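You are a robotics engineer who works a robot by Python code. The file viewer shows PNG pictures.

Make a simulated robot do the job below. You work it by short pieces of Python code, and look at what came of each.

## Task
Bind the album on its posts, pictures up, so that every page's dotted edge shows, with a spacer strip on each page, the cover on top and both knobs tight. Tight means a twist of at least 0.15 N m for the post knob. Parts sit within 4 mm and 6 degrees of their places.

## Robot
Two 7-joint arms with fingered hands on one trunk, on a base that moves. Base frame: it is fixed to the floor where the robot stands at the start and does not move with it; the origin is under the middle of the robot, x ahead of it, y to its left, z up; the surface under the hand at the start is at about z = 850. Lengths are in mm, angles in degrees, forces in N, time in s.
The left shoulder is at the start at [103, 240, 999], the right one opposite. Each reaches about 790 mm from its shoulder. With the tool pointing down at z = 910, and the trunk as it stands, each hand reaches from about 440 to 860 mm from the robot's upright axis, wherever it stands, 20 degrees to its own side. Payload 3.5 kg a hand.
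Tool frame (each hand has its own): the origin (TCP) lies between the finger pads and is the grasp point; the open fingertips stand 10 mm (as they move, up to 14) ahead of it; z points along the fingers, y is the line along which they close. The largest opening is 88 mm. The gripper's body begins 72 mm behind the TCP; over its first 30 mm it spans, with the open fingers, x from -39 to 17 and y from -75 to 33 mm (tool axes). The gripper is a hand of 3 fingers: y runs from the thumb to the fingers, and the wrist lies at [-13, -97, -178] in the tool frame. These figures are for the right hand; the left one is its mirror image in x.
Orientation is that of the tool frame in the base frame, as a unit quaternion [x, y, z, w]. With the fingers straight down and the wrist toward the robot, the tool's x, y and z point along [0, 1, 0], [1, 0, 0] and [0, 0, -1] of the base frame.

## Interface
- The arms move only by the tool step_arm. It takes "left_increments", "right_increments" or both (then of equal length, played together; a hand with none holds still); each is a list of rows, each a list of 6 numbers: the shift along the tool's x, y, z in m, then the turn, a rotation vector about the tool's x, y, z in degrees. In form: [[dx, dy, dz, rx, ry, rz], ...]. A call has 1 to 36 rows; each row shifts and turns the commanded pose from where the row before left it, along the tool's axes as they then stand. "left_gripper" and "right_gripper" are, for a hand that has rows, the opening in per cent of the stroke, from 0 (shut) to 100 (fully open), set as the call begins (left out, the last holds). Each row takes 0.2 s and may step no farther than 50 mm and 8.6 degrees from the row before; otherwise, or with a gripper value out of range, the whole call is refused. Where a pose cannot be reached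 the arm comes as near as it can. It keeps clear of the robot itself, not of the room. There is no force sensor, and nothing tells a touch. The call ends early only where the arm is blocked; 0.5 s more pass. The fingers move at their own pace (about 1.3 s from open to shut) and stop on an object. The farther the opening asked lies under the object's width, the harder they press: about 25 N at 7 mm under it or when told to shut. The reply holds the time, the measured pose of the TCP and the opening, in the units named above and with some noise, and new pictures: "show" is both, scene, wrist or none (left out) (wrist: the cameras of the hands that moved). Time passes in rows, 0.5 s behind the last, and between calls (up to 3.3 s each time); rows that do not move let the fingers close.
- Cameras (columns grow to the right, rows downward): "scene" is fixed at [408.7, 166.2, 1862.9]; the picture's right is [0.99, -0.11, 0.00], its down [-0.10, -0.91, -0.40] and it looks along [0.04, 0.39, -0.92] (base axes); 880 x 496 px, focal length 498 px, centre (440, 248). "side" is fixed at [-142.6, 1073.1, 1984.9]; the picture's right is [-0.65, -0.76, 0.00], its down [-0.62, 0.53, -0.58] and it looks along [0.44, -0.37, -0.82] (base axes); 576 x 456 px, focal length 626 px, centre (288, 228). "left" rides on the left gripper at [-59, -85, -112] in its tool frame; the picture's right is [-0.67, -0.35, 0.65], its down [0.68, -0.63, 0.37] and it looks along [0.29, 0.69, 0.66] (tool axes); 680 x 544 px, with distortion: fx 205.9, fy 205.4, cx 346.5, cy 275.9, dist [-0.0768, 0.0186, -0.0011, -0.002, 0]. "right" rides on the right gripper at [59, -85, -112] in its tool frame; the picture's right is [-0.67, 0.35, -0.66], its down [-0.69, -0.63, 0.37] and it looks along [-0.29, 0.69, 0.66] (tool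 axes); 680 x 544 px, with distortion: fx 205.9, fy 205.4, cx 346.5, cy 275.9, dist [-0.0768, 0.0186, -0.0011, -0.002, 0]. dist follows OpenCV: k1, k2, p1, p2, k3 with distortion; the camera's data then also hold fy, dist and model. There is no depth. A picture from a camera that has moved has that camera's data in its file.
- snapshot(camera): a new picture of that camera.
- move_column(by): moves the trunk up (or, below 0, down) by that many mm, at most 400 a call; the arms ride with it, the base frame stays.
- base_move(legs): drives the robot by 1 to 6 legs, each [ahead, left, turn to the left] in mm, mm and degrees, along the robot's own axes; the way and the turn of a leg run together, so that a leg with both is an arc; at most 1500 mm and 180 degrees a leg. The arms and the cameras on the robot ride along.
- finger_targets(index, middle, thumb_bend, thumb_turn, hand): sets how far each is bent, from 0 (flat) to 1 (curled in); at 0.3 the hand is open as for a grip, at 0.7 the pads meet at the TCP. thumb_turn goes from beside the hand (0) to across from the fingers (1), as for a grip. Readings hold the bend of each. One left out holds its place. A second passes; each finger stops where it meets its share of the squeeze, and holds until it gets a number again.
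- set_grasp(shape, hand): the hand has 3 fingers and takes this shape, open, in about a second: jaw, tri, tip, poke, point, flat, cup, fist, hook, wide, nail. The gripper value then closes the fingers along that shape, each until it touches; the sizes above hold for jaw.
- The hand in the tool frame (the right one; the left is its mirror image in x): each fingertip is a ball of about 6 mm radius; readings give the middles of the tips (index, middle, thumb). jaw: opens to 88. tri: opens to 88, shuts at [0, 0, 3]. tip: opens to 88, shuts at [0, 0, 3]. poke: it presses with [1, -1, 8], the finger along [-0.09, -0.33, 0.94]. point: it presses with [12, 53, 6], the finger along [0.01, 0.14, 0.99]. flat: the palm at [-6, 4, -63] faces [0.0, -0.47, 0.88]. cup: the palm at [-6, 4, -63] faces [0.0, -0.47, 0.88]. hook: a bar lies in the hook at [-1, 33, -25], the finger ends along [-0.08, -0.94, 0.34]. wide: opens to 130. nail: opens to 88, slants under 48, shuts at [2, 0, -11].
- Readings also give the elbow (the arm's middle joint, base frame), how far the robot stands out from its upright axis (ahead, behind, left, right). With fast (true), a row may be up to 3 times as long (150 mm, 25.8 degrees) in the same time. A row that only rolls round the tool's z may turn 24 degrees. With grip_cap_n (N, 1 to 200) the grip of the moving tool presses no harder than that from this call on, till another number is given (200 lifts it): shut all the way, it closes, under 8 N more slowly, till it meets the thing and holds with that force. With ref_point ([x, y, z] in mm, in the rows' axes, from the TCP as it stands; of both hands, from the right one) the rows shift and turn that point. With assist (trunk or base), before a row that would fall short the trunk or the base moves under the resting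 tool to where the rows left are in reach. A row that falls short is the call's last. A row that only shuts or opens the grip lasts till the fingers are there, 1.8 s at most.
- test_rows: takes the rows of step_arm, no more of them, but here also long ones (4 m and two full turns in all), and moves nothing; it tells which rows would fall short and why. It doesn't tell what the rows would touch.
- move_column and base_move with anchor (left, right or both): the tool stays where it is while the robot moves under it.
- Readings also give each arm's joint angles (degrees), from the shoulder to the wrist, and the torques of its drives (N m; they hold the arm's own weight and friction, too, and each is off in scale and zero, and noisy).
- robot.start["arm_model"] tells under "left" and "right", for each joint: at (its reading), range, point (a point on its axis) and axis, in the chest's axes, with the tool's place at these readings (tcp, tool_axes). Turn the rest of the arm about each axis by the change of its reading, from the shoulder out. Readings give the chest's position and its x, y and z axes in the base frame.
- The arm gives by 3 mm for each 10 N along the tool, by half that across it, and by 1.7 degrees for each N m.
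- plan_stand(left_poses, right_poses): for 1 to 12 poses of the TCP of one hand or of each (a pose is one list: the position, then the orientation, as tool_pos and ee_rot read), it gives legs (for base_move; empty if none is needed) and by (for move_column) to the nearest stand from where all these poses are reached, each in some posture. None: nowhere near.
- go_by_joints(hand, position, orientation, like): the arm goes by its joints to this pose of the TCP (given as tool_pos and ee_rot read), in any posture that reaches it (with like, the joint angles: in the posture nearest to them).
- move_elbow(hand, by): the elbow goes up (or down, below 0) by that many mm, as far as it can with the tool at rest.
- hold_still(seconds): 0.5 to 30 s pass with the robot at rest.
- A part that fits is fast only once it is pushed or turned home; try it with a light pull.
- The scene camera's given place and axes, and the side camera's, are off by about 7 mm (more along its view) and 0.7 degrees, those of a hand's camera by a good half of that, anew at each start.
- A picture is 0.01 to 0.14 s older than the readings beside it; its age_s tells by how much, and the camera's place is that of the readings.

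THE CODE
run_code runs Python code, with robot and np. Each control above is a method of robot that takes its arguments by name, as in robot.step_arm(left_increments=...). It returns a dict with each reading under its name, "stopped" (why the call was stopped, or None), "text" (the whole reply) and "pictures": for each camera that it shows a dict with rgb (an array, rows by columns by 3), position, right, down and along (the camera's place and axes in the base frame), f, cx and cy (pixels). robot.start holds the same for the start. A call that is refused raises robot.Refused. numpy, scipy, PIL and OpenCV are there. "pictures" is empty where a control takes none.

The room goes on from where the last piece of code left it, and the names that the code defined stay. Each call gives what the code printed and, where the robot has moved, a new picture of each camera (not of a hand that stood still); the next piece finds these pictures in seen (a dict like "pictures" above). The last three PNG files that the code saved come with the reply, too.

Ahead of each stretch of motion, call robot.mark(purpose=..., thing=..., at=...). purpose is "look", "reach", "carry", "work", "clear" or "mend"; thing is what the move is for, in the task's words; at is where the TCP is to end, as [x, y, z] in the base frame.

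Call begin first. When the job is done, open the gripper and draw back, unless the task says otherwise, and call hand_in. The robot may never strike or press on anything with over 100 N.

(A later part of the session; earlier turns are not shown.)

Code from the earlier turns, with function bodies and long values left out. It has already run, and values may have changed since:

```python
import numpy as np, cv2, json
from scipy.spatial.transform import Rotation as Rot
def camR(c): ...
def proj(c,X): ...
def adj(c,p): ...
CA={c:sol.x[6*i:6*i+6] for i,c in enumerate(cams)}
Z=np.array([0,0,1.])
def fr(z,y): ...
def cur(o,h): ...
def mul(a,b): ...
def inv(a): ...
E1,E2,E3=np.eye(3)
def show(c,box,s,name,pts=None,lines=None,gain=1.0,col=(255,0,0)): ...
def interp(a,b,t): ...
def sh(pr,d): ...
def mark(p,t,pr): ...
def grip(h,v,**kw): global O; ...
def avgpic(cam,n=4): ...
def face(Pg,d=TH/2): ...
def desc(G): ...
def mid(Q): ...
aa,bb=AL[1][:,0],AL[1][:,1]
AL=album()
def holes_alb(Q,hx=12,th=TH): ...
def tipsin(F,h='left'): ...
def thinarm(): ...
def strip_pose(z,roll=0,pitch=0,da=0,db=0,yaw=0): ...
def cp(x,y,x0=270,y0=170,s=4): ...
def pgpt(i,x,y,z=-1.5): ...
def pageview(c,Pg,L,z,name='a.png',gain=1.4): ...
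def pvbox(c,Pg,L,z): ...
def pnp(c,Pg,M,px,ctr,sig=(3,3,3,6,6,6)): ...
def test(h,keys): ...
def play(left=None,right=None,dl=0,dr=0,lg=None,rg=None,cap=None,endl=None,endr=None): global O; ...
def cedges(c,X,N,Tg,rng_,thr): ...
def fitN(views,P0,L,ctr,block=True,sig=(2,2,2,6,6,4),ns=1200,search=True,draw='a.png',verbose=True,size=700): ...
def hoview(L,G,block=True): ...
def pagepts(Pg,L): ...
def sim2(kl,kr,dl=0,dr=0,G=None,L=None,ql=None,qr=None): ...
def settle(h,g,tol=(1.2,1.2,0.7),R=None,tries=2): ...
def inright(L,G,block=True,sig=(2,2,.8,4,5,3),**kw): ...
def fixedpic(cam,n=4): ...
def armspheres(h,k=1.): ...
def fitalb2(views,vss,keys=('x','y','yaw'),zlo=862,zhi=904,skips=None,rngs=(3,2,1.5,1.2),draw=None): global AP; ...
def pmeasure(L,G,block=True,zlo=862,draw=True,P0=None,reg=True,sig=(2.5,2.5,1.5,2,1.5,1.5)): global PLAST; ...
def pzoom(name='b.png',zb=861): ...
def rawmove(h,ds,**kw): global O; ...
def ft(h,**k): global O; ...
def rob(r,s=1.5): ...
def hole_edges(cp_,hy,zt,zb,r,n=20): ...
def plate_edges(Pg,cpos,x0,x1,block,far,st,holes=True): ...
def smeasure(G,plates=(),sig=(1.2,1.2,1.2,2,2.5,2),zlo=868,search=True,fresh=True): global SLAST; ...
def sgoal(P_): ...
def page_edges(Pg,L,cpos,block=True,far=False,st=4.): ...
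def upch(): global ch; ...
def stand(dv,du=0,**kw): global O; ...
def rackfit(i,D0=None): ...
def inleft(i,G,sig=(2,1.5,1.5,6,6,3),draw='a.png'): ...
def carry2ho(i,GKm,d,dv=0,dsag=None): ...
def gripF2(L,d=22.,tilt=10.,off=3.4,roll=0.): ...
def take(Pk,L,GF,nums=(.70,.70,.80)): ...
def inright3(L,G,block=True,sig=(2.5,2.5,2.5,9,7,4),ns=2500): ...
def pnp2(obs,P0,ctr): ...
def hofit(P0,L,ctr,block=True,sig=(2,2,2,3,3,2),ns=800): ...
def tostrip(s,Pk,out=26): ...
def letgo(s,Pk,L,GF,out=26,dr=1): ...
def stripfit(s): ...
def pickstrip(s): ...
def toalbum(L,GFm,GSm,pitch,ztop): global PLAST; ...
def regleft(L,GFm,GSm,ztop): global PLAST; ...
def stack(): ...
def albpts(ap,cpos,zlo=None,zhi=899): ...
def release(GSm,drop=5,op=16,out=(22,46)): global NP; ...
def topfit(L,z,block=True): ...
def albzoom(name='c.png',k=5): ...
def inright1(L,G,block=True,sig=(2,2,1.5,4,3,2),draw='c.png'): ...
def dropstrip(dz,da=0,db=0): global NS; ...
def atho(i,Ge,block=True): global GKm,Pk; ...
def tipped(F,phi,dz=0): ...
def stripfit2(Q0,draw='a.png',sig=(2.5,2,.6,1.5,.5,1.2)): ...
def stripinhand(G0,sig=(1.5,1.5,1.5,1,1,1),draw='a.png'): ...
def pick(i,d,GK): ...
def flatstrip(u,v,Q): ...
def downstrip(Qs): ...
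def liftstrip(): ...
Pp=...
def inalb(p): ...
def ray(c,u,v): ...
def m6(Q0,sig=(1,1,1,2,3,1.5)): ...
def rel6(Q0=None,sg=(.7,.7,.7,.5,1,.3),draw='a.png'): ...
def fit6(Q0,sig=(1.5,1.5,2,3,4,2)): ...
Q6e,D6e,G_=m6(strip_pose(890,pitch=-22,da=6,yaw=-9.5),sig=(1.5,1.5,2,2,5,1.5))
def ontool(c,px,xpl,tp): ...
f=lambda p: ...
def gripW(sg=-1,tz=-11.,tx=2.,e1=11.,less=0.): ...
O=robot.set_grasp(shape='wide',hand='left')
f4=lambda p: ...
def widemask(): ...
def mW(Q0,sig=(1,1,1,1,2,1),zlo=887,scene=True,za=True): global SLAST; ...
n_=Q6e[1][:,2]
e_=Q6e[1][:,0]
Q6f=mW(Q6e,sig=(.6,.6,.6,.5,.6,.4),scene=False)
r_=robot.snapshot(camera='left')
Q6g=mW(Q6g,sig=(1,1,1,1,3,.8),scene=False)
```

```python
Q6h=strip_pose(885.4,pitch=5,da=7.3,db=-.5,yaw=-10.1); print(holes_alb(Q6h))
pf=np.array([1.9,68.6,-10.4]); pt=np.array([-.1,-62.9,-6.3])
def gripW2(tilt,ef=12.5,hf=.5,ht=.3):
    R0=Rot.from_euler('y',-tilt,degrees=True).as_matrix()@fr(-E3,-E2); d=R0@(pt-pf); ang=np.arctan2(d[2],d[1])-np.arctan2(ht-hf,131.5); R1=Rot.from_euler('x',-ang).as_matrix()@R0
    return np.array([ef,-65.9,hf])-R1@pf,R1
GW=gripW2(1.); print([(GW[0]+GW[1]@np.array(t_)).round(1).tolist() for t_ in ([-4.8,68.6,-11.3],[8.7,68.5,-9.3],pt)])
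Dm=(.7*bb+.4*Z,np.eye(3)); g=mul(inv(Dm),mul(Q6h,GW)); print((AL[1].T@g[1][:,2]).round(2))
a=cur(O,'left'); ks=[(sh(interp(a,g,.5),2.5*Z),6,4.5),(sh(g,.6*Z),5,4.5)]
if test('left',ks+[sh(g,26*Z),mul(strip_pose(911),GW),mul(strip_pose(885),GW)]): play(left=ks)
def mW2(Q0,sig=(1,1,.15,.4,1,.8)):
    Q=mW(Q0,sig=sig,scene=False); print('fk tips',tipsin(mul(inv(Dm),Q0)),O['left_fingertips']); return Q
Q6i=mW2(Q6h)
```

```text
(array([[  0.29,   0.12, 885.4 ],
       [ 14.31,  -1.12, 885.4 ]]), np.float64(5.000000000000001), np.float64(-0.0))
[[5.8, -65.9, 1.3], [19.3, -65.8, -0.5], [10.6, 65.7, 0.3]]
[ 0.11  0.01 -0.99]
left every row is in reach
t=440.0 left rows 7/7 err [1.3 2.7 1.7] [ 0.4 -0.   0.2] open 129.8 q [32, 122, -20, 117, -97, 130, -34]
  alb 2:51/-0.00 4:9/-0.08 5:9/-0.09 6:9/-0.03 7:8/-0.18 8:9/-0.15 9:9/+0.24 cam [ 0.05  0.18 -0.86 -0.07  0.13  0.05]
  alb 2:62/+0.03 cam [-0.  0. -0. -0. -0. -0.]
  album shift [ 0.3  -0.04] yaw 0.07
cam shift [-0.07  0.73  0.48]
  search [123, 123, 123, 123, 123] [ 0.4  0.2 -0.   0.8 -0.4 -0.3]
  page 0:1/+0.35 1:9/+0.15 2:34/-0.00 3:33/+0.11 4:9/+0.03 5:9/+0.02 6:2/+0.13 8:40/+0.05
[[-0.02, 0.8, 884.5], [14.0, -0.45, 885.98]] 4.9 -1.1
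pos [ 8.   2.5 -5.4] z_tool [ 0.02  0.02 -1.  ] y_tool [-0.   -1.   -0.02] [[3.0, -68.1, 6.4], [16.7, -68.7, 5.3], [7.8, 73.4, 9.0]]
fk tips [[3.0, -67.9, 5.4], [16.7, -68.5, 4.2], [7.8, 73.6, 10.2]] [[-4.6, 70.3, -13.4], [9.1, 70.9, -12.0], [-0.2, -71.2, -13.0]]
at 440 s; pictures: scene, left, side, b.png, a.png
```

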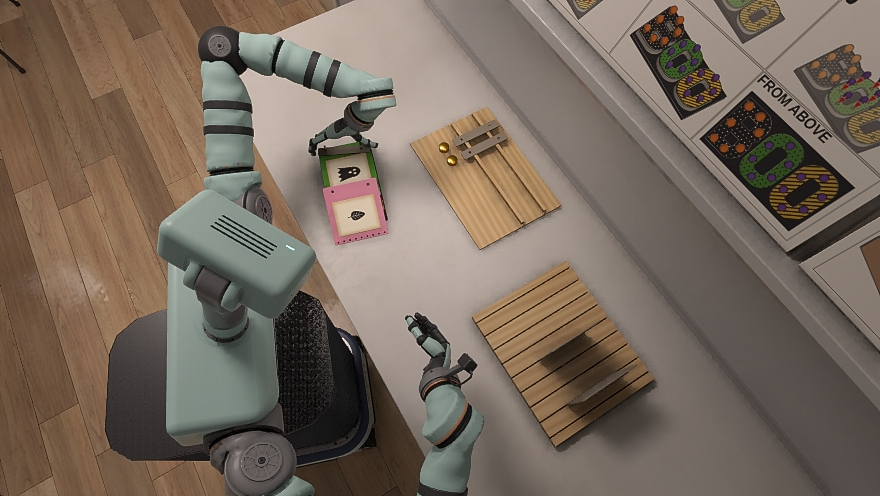

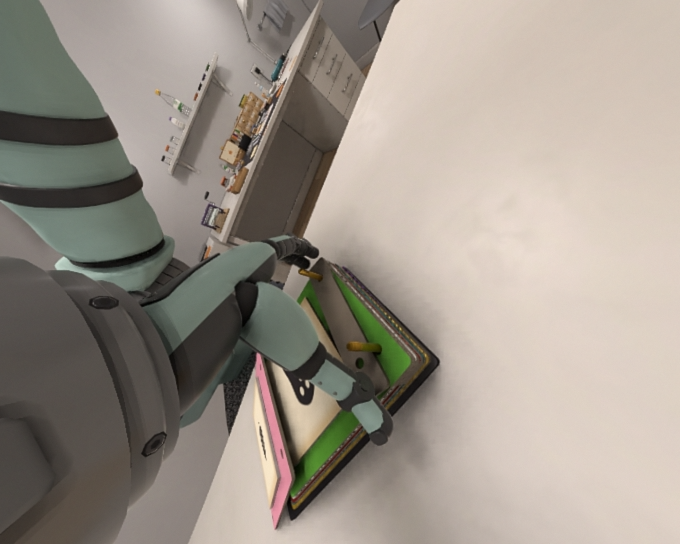

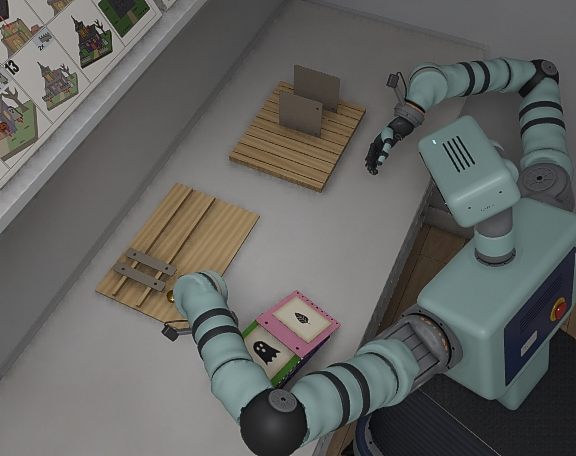

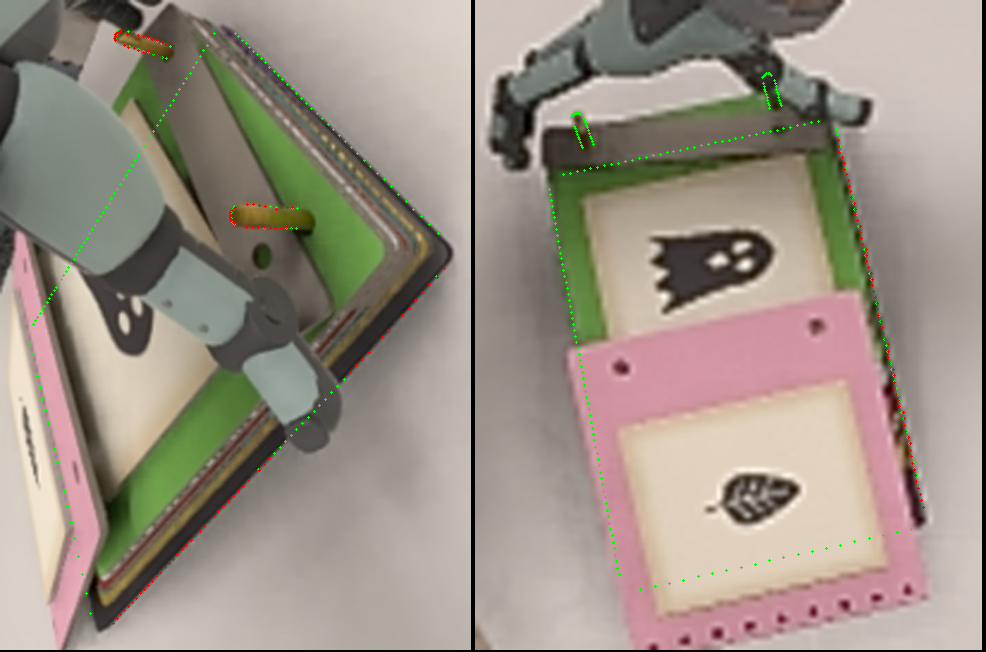

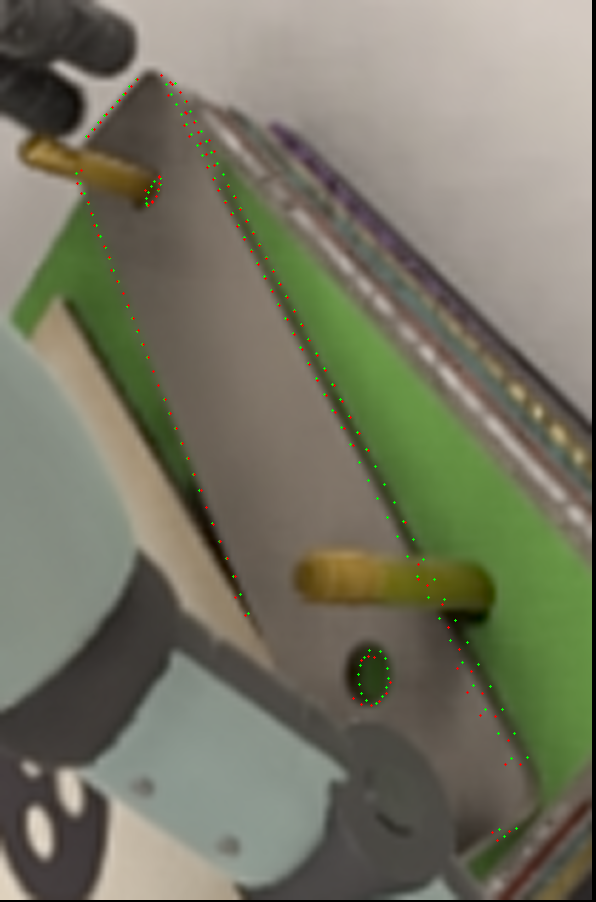

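```python
e_=Q6h[1][:,0]; t_=Q6h[1][:,1]
rawmove('left',[2.6*e_-1.2*Z+.4*t_,-1.8*Z])
Q6i=mW2(Q6h)
```

```text
t=440.5 None moved [ 4.2 -0.6 -2.7]
  alb 2:51/+0.01 4:9/-0.03 5:7/-0.14 6:9/+0.22 7:9/+0.16 8:9/+0.03 9:9/+0.09 cam [ 0.38  0.4  -0.39 -0.07  0.14  0.04]
  alb 2:62/+0.03 cam [-0.  0. -0. -0. -0. -0.]
  album shift [0.02 0.03] yaw -0.01
cam shift [ 0.04  0.66 -0.12]
  search [120, 120, 120, 119, 119] [ 0.6  0.2 -0.1  0.8 -0.6  0.1]
  page 0:3/+0.53 1:5/+0.24 2:34/-0.03 3:33/+0.09 4:10/-0.37 5:10/+0.03 6:4/+0.11 8:41/+0.14
[[-0.16, 0.76, 884.44], [14.53, -0.62, 885.94]] 4.8 -1.1
pos [11.8  2.6 -9. ] z_tool [ 0.02  0.02 -1.  ] y_tool [ 0.01 -1.   -0.02] [[7.3, -68.0, 2.8], [21.0, -68.5, 1.7], [10.9, 73.5, 5.4]]
fk tips [[6.9, -67.7, 2.4], [20.7, -68.3, 1.2], [11.8, 73.7, 7.1]] [[-4.6, 70.3, -13.4], [9.1, 70.9, -12.0], [-0.2, -71.2, -13.0]]
at 441 s; pictures: scene, side, b.png, a.png
```

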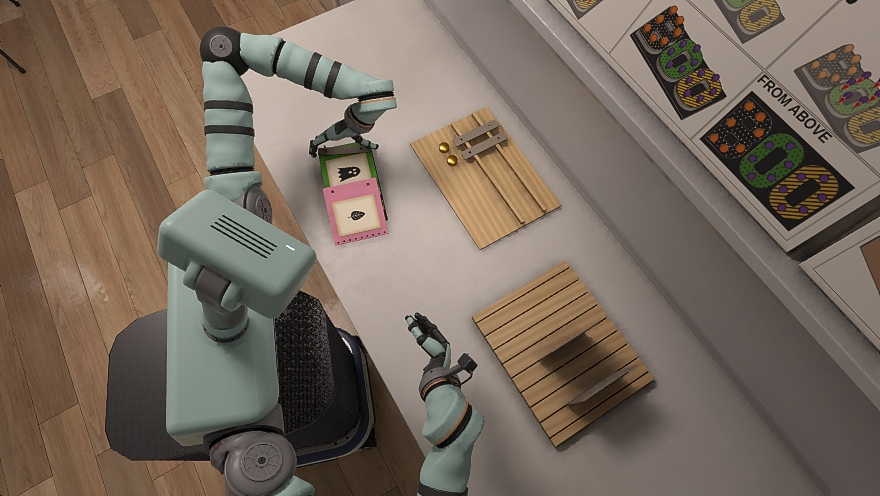

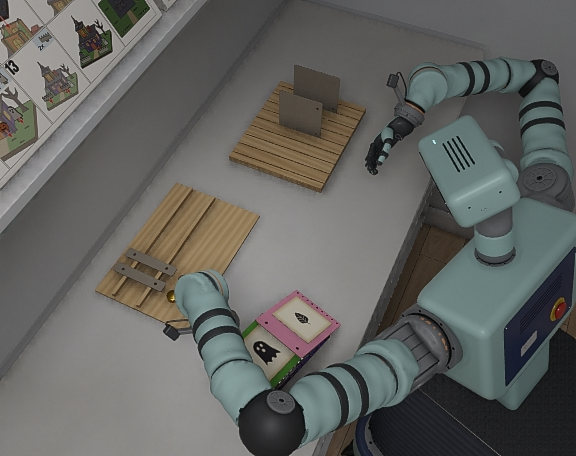

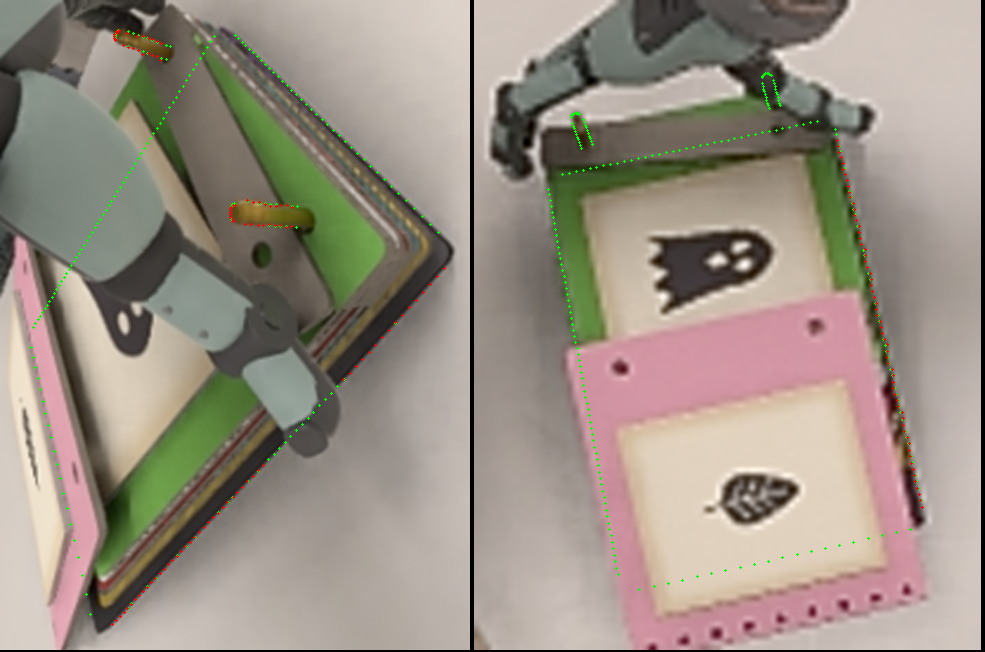

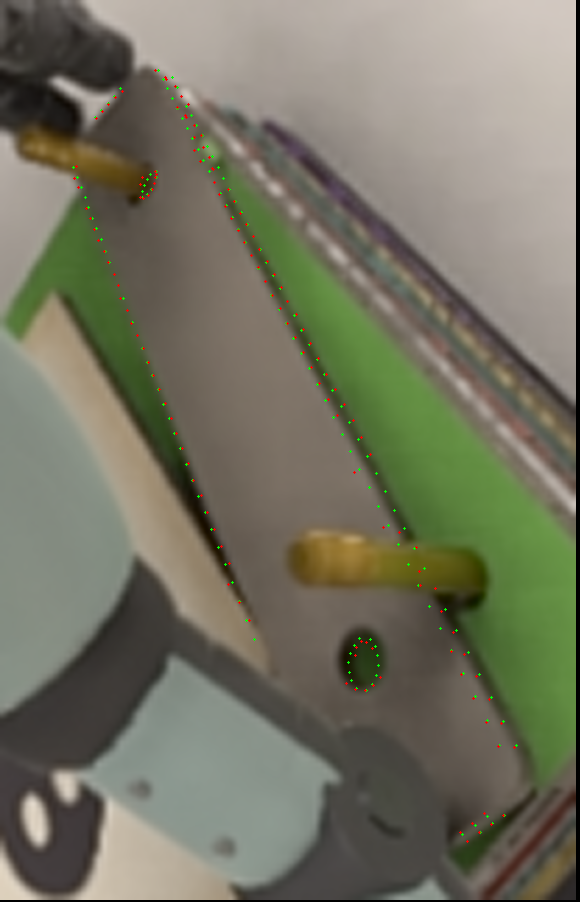

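```python
O=robot.step_arm(left_increments=[[0]*6]*4,left_gripper=0,grip_cap_n=7); print(O['t'],O['left_opening'],O['left_fingertips'],O['left_bend'])
Q6j=mW(Q6i,sig=(1,1,.5,.6,3,.8),scene=False)
```

```text
442.2 122.1 [[-4.5, 65.3, -8.8], [9.1, 65.7, -6.3], [0.1, -64.9, -7.8]] [0.17, 0.19, 0.0, 1.0]
  alb 2:58/+0.00 4:9/-0.17 5:8/-0.11 6:9/+0.11 7:9/-0.11 8:2/-0.10 9:9/+0.06 cam [ 0.75  0.92 -0.92 -0.09  0.09  0.05]
  alb 2:60/+0.00 cam [-0.01  0.   -0.   -0.   -0.   -0.  ]
  album shift [-0.08  0.51] yaw -0.16
cam shift [ 0.15  1.48 -0.17]
  search [117, 117, 117, 116, 116] [ 0.7  0.4 -0.1 -0.  -2.5  0.4]
  page 2:41/+0.01 3:32/+0.08 4:7/-0.03 5:10/+0.16 6:1/-0.04 8:44/+0.06
[[0.68, 0.73, 884.33], [14.22, -0.44, 885.59]] 5.2 -0.9
pos [11.8  1.7 -8.5] z_tool [ 0.01  0.02 -1.  ] y_tool [-0.01 -1.   -0.02] [[6.7, -63.7, -1.3], [20.4, -64.2, -3.6], [12.2, 66.4, 0.7]]
at 442 s; pictures: scene, left, side, b.png, a.png
```

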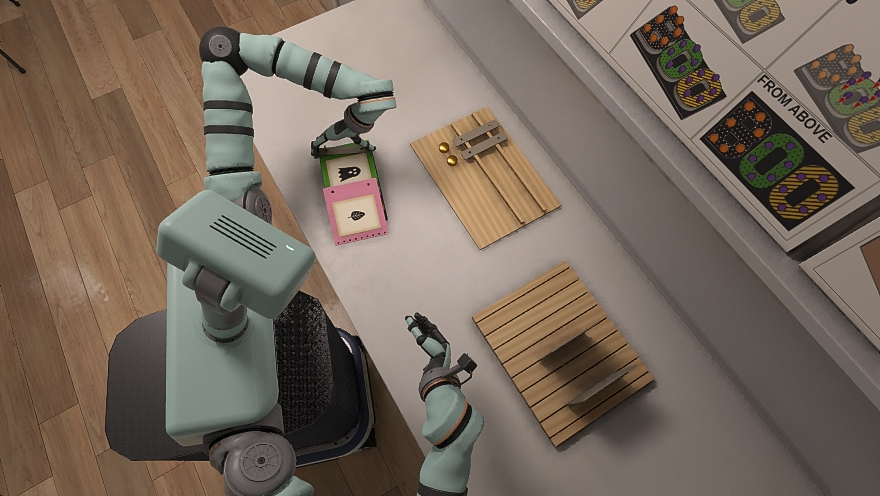

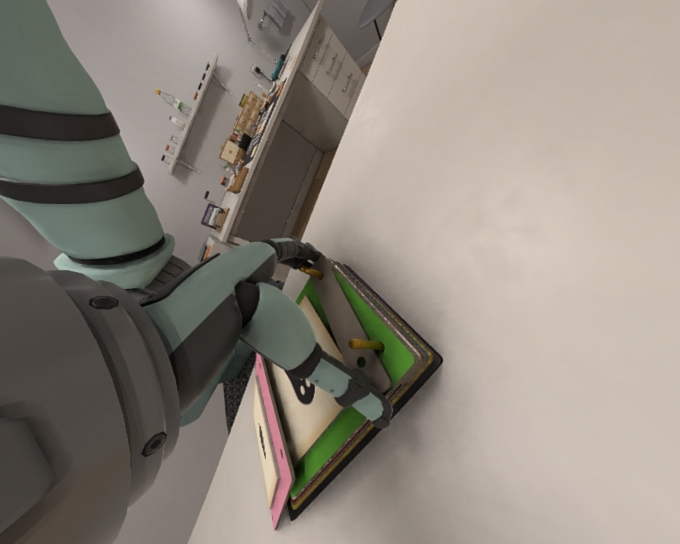

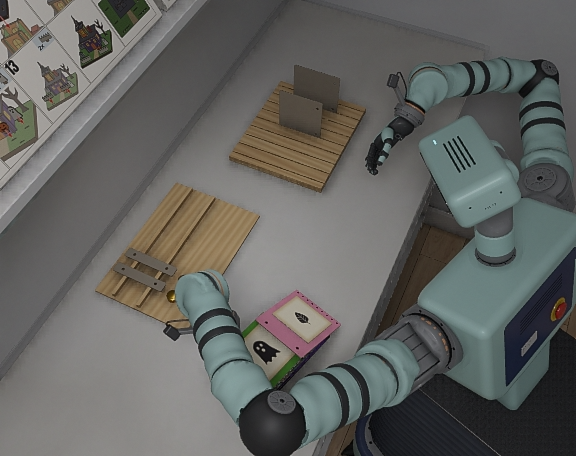

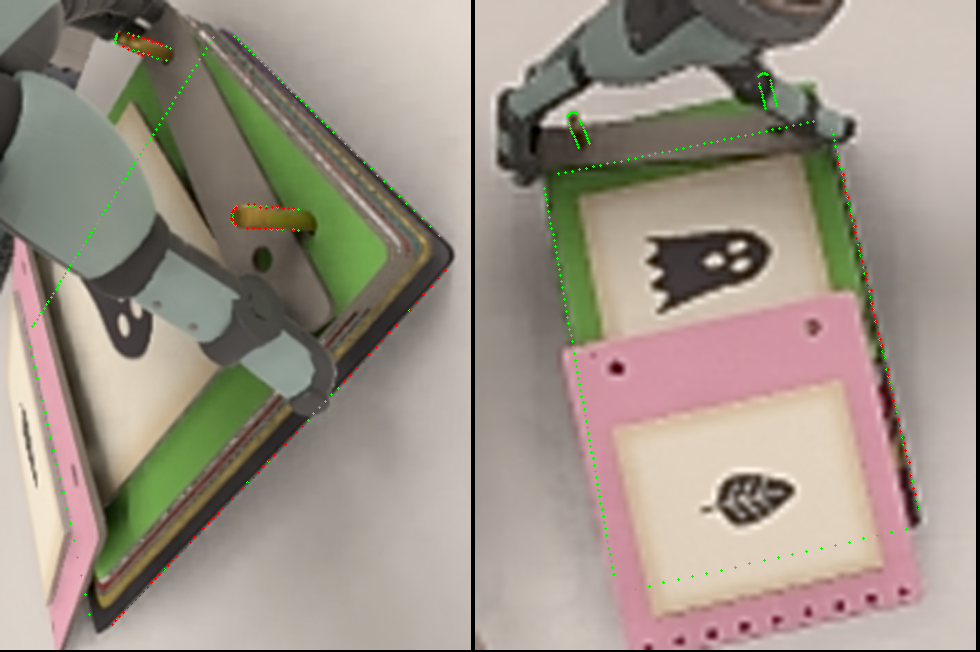

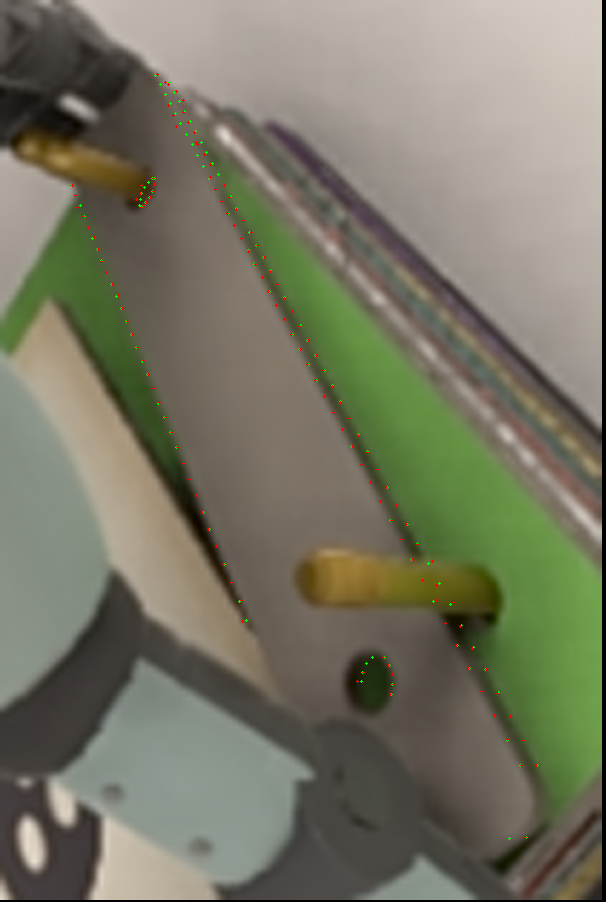

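```python
GWm=SLAST['G']
rawmove('left',[1.5*Z-.6*bb-.3*aa,2*Z,2.5*Z]); print(O['left_fingertips'])
Q6k=mW(mul(mul(SLAST['D'],cur(O,'left')),inv(GWm)),sig=(1,1,1.5,1,4,.8),scene=False,zlo=895); albzoom('c.png',6)
```

```text
t=443.3 None moved [ 0.3 -0.6  5.8]
[[-4.9, 61.9, -7.5], [8.4, 63.2, -5.1], [-1.6, -61.9, -5.5]]
  alb 2:64/+0.03 4:6/+0.26 5:5/+0.17 6:6/-0.06 7:5/+0.01 8:9/-0.11 9:9/+0.20 cam [-1.57 -0.58 -2.18 -0.13  0.27  0.08]
  alb 2:64/+0.01 cam [-0.01  0.   -0.   -0.   -0.   -0.  ]
  album shift [0.87 3.05] yaw -0.68
cam shift [-0.16  0.5   2.7 ]
  search [98, 96, 96, 96, 95] [ 0.5  2.9 -3.8 -0.1 -3.5  0.6]
  page 1:1/+0.40 2:40/+0.01 3:30/-0.08 4:2/+0.42 5:8/+0.20 8:37/-0.13
[[1.93, -0.95, 886.87], [13.81, -1.85, 888.47]] 8.9 -1.1
pos [11.4 -1.1 -2.8] z_tool [-0.05  0.02 -1.  ] y_tool [-0.02 -1.   -0.02] [[5.8, -63.1, 3.6], [18.9, -64.5, 0.5], [11.1, 60.7, 4.2]]
at 443 s; pictures: scene, left, side, b.png, a.png, c.png
```

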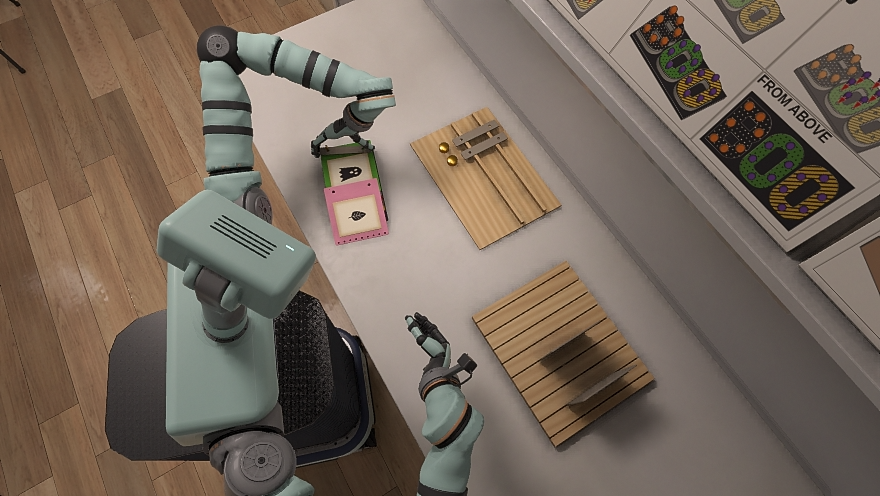

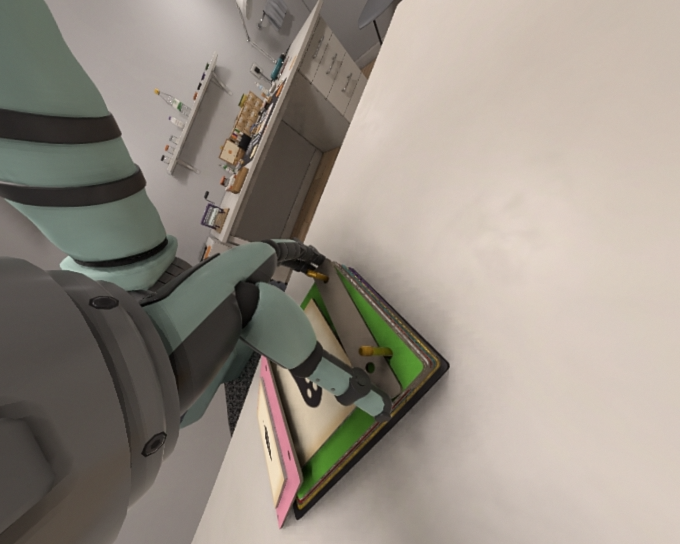

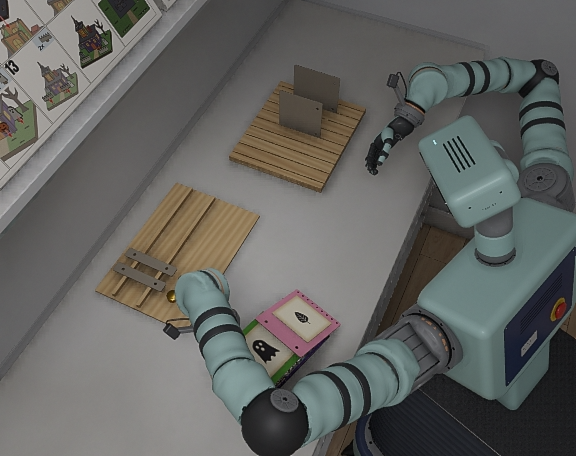

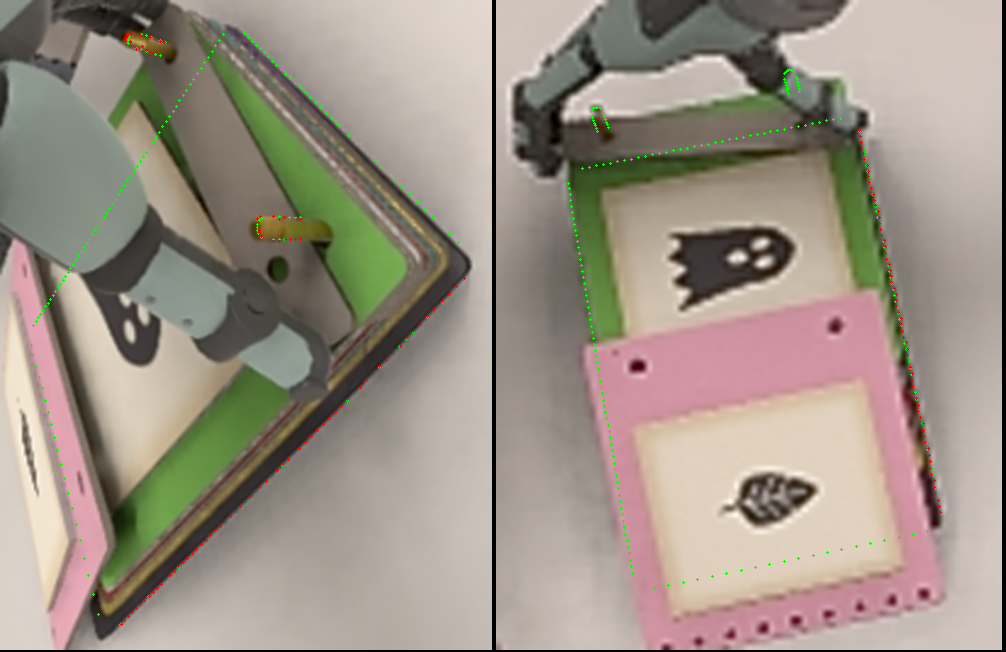

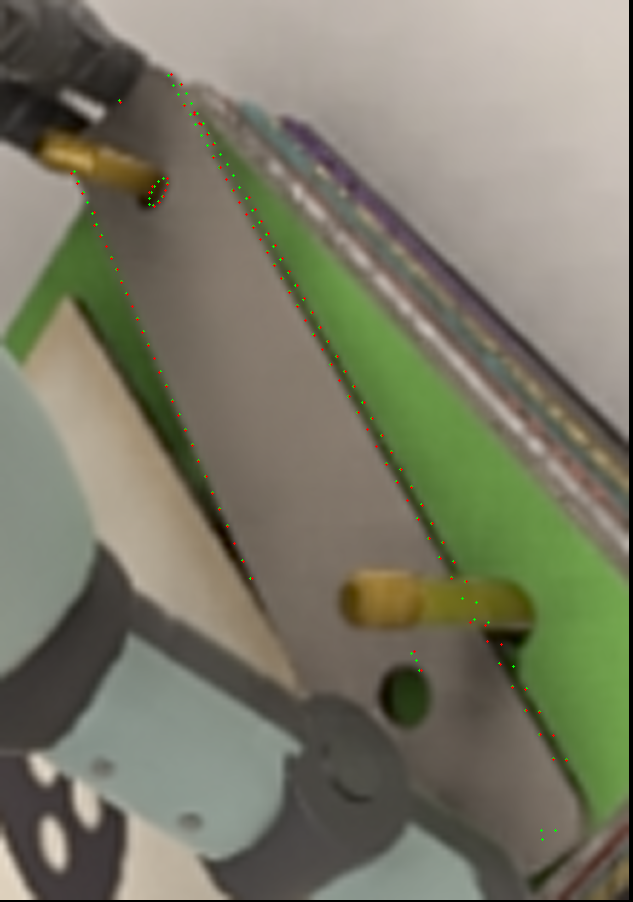

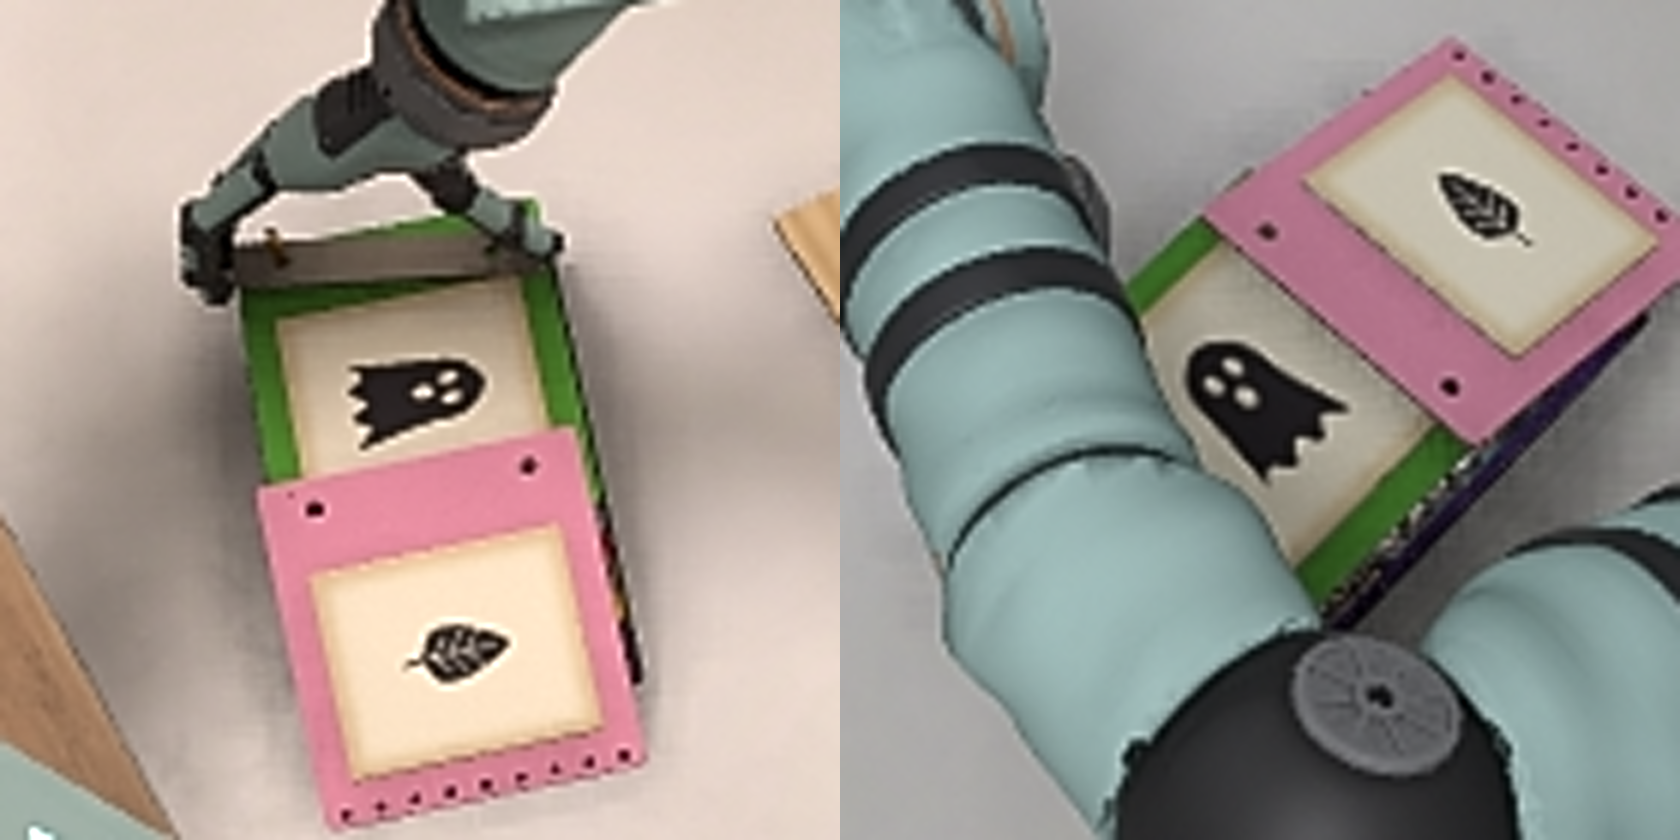

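```python
grip('left',100); a=cur(O,'left')
Qn=strip_pose(885.3,pitch=5,da=7.3,db=-.3,yaw=-10.1)
tn=np.array([-.6,-.45,-10.25])   # middle between the two nail tips, 34 mm open
def gripN(t=7.,h=6.,e=13.5): R=fr(-E3,E1); return np.array([e,t,-3+h])-R@tn,R
gN=mul(Qn,gripN()); hv=sh(gN,36*Z); mark('mend','spacer strip',gN)
ks=[(sh(a,26*Z),14,5),(hv,20,7.5)]
if test('left',ks+[gN]): play(left=ks)
O=robot.set_grasp(shape='nail',hand='left'); grip('left',39)
cL=adj(avgpic('left',6),CA['left']); ctr=proj(cL,np.array([AL[0]+890*Z]))[0]; x0,y0=np.round(ctr).astype(int)-90
show(cL,(x0,y0,x0+180,y0+180),6,'b.png',gain=1.3); albzoom('c.png',6)
```

```text
t=444.1 None [590.71 652.27 885.1 ] open 129.6 [[-5.0, 70.2, -12.6], [8.4, 71.3, -11.2], [0.2, -70.8, -11.7]] [0.13, 0.15, 0.0, 1.0]
left every row is in reach
t=447.9 left rows 15/15 err [ 0.5 -0.2  0.2] [-0.2 -0.1  0.3] open 129.7 q [48, 136, -51, 109, -42, 98, 33]
t=451.2 None [599.79 645.72 917.4 ] open 34.4 [[-1.5, 23.0, -11.3], [7.2, -3.0, -39.6], [-1.0, -24.0, -11.2]] [0.64, 0.93, 0.42, 1.0]
at 451 s; pictures: scene, left, side, b.png, c.png
```

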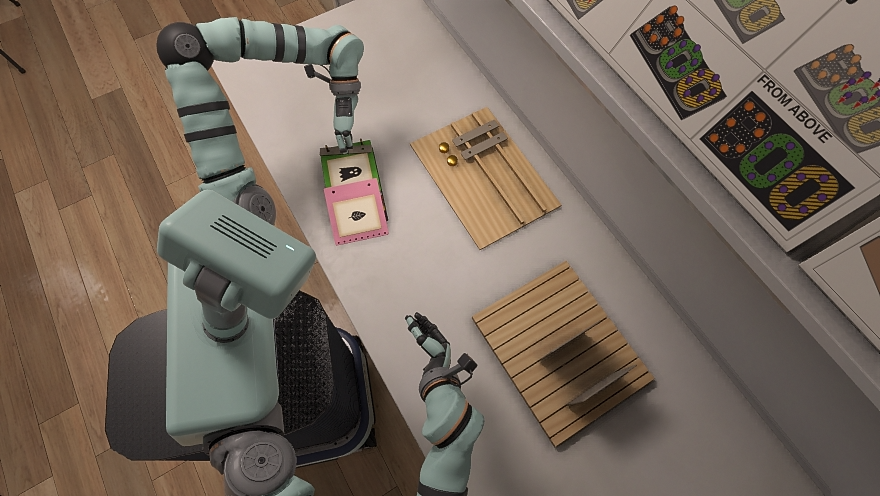

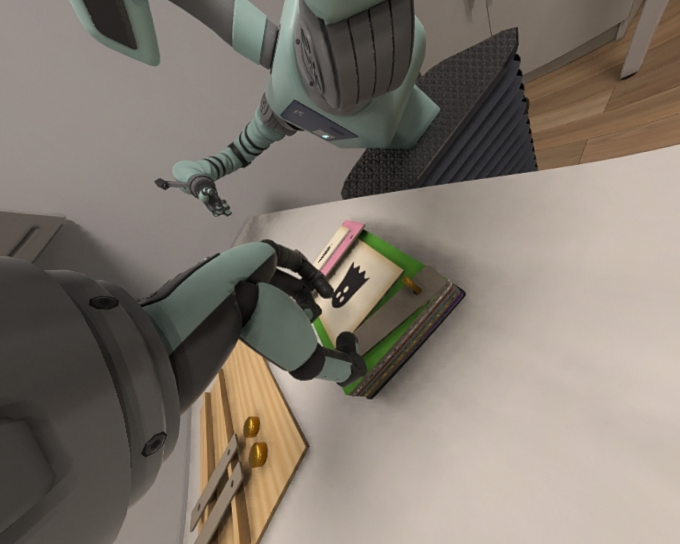

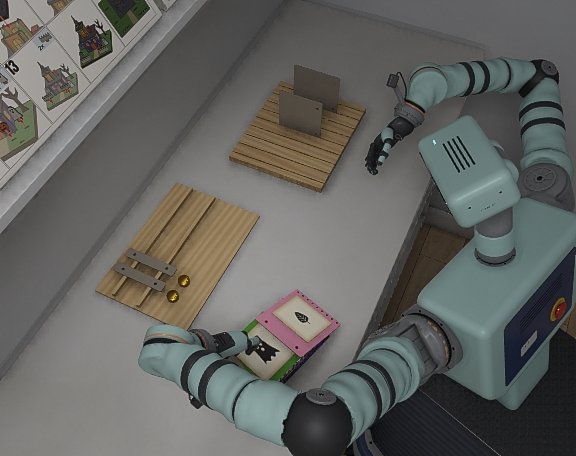

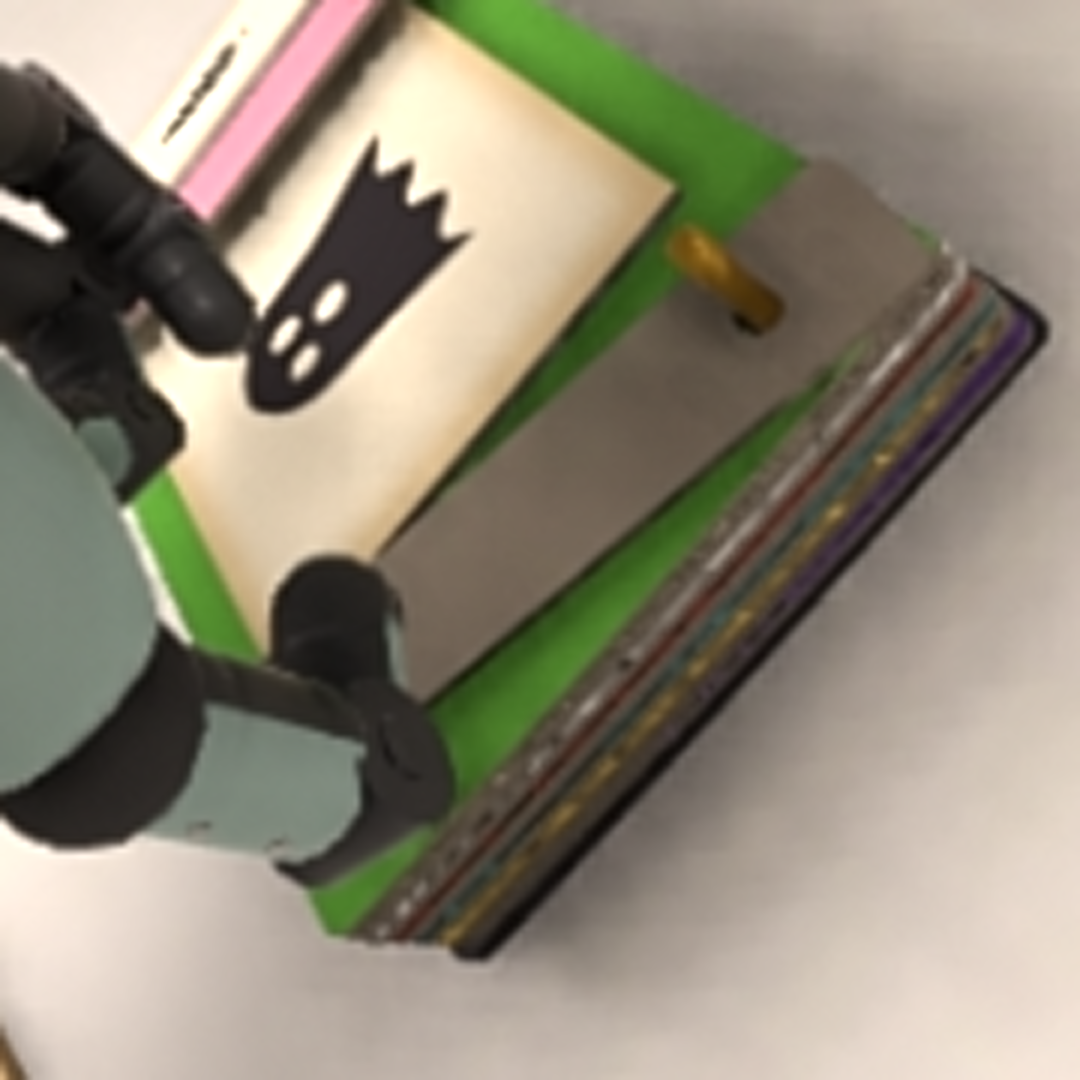

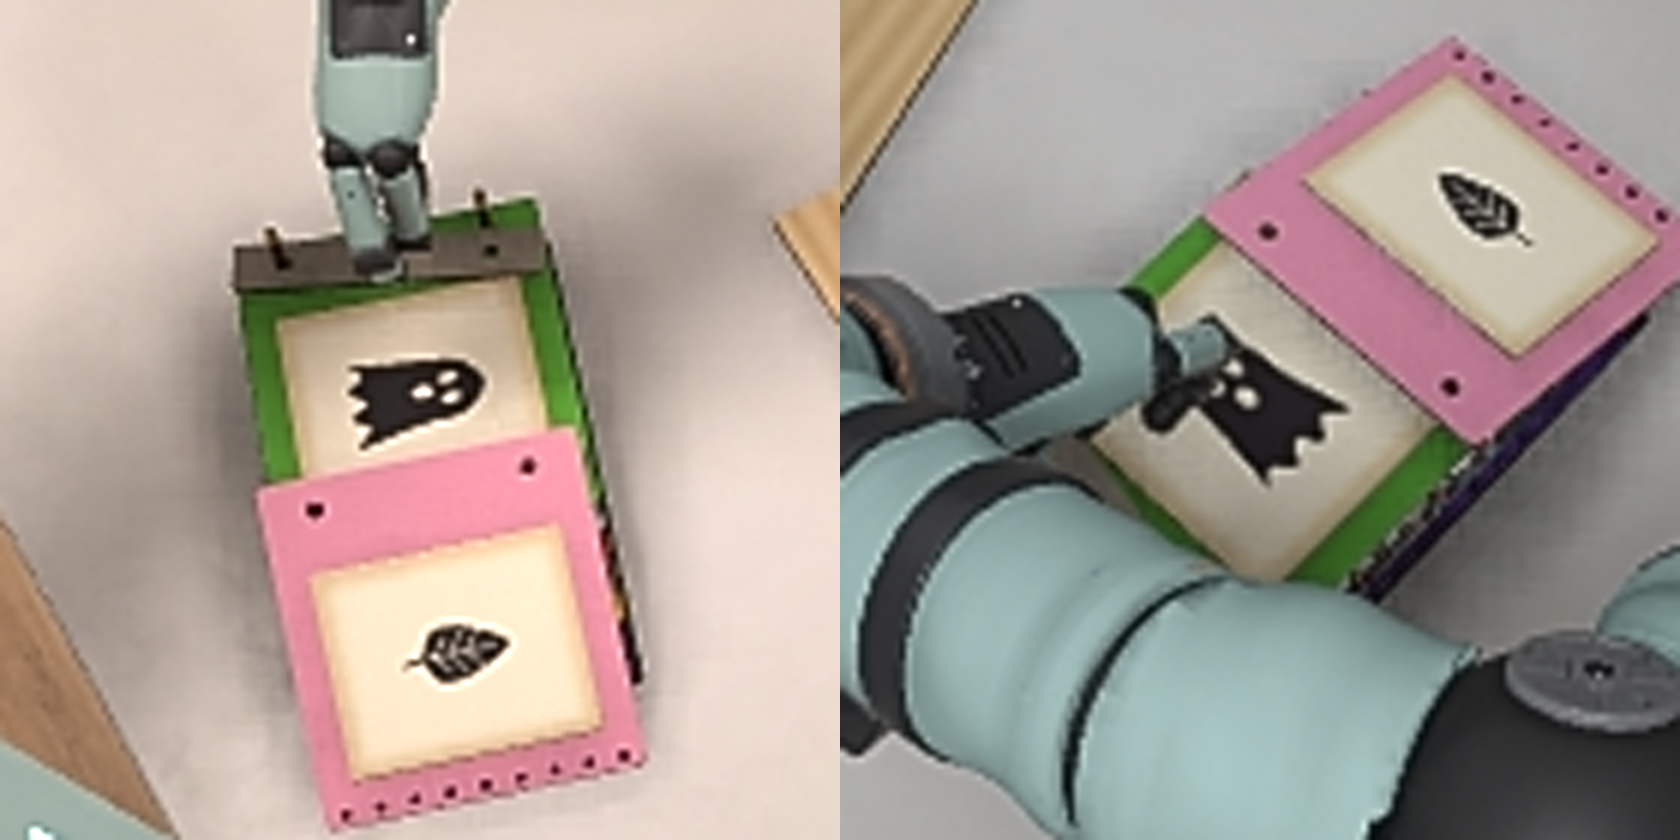

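```python
def nailmask():
    tp=cur(O,'left'); tt=np.array(O['left_fingertips']); out=[]; d=tt[2]-np.array([-.2,-24,-10.7])
    for ch_ in([(tt[2],7.5),(np.array([0,-40.1,-10.3])+d,9.5),(np.array([0,-43.6,-29.2])+.7*d,9.5),(np.array([0,-40,-48.])+.3*d,11),(np.array([0,-24,-62.]),20)],[(tt[0],7),(tt[0]+[0,9,-9],8),(tt[0]+[-1,17,-19],9),(np.array([-4,25,-68.]),11)],[(tt[1],8),(np.array([9,20,-22.]),11),(np.array([10,35,-40.]),10)]):
        for (a,ra),(b,rb) in zip(ch_[:-1],ch_[1:]): out+=[(tp[0]+tp[1]@(a+(b-a)*t),ra+(rb-ra)*t) for t in np.linspace(0,1,7)]
    return out
def mN(Q0,sig=(1,1,1,1,2,1),zlo=889,side=True,wsc=.8):
    global SLAST
    cL=adj(avgpic('left',8),CA['left']); plS=[(Q0,-2,26,62),(face(Pp),-2,132,62)]; wm=nailmask()
    sF=armspheres('left')+wm+armspheres('right'); vs=[(cL,wm,plS)]+[(fixedpic(k),sF,plS) for k in('scene','side')]
    cs_=fitalb2(vs,[(1.,1.,.5,.12,.12,.12)]+[(.1,.1,.1,.001,.001,.001)]*2,zlo=zlo,zhi=906,skips=[(),(),(4,5,6,7)],draw='b.png')
    D=mul((cs_[0]['position'],camR(cs_[0])),inv((cL['position'],camR(cL)))); print('cam shift',((cs_[0]['position']-cL['position'])@AL[1]).round(2))
    views=[(cs_[0],[(mul(D,(p,np.eye(3)))[0],r) for p,r in wm],1.),(cs_[1],wm+thinarm()[-56:],wsc),(cs_[2],sF,wsc)]
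    Q=face(fitN(views,mid(Q0),'strip',(12,0,0),False,sig=sig,ns=1200,draw='a.png',size=800)); h,pi,ro=holes_alb(Q); print(h.round(2).tolist(),round(pi,1),round(ro,1))
    G=mul(inv(Q),mul(D,cur(O,'left'))); print(desc(G),tipsin(mul(inv(D),Q))); SLAST=dict(Q=Q,h=h,views=views,D=D,G=G); return Q
Q6m=mN(Qn,sig=(1,1,.5,.6,2,1)); Q6m=mN(Q6m,sig=(1,1,.5,.6,2,1))
```

```text
alb 4:9/+0.19 5:9/+0.19 8:9/+0.00 cam [-0.87  0.23 -0.04 -0.02 -0.04  0.02]
  alb 2:63/+0.01 4:9/+0.17 5:9/+0.05 6:9/-0.00 7:9/+0.30 8:9/-0.19 9:9/+0.20 cam [ 0.01 -0.01 -0.    0.    0.    0.  ]
  alb 1:32/+0.01 cam [ 0.01  0.01 -0.   -0.    0.   -0.  ]
  album shift [0.   0.11] yaw -0.08
cam shift [0.22 0.71 0.52]
  search [161, 161, 160, 160, 160] [ 0.5  0.4  0.1 -0.  -2.1  0.1]
  page 1:9/+0.05 2:29/+0.01 3:31/-0.02 5:13/+0.10 8:30/-0.02
  page 1:9/+0.45 2:30/+0.31 4:12/+0.14 5:14/+0.27 6:9/-0.18 9:45/+0.36
[[-0.14, 0.67, 885.8], [13.32, -0.47, 886.05]] 5.0 -0.2
pos [17.9  8.8 28.6] z_tool [ 0. -0. -1.] y_tool [ 1.   -0.01  0.  ] [[40.9, 7.1, 40.0], [14.9, 16.2, 68.2], [-6.1, 8.0, 39.8]]
  alb 4:9/+0.16 5:9/+0.14 8:9/+0.00 cam [-0.86  0.24 -0.03 -0.02 -0.04  0.02]
  alb 2:63/+0.01 4:9/+0.18 5:9/+0.04 6:9/-0.00 7:9/+0.30 8:9/-0.19 9:9/+0.19 cam [ 0.01 -0.01 -0.    0.    0.    0.  ]
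  alb 1:32/+0.01 cam [ 0.01  0.01 -0.   -0.    0.   -0.  ]
  album shift [-0.01 -0.  ] yaw 0.0
cam shift [0.22 0.71 0.5 ]
  search [159, 158, 158, 157, 157] [ 1.1  0.7 -0.1  0.1 -1.7 -0.4]
  page 1:9/+0.05 2:29/+0.05 3:32/+0.04 5:12/+0.10 8:29/-0.02
  page 1:9/+0.45 2:31/+0.38 4:14/+0.16 5:14/+0.28 6:9/-0.23 9:45/+0.47
[[-0.16, 0.67, 885.82], [13.08, -0.44, 886.57]] 5.2 -0.5
pos [18.2  9.  28.3] z_tool [-0.   -0.01 -1.  ] y_tool [ 1.   -0.01 -0.  ] [[41.1, 7.3, 39.6], [15.3, 16.6, 67.8], [-5.8, 8.4, 39.5]]
at 451 s; pictures: b.png, a.png
```

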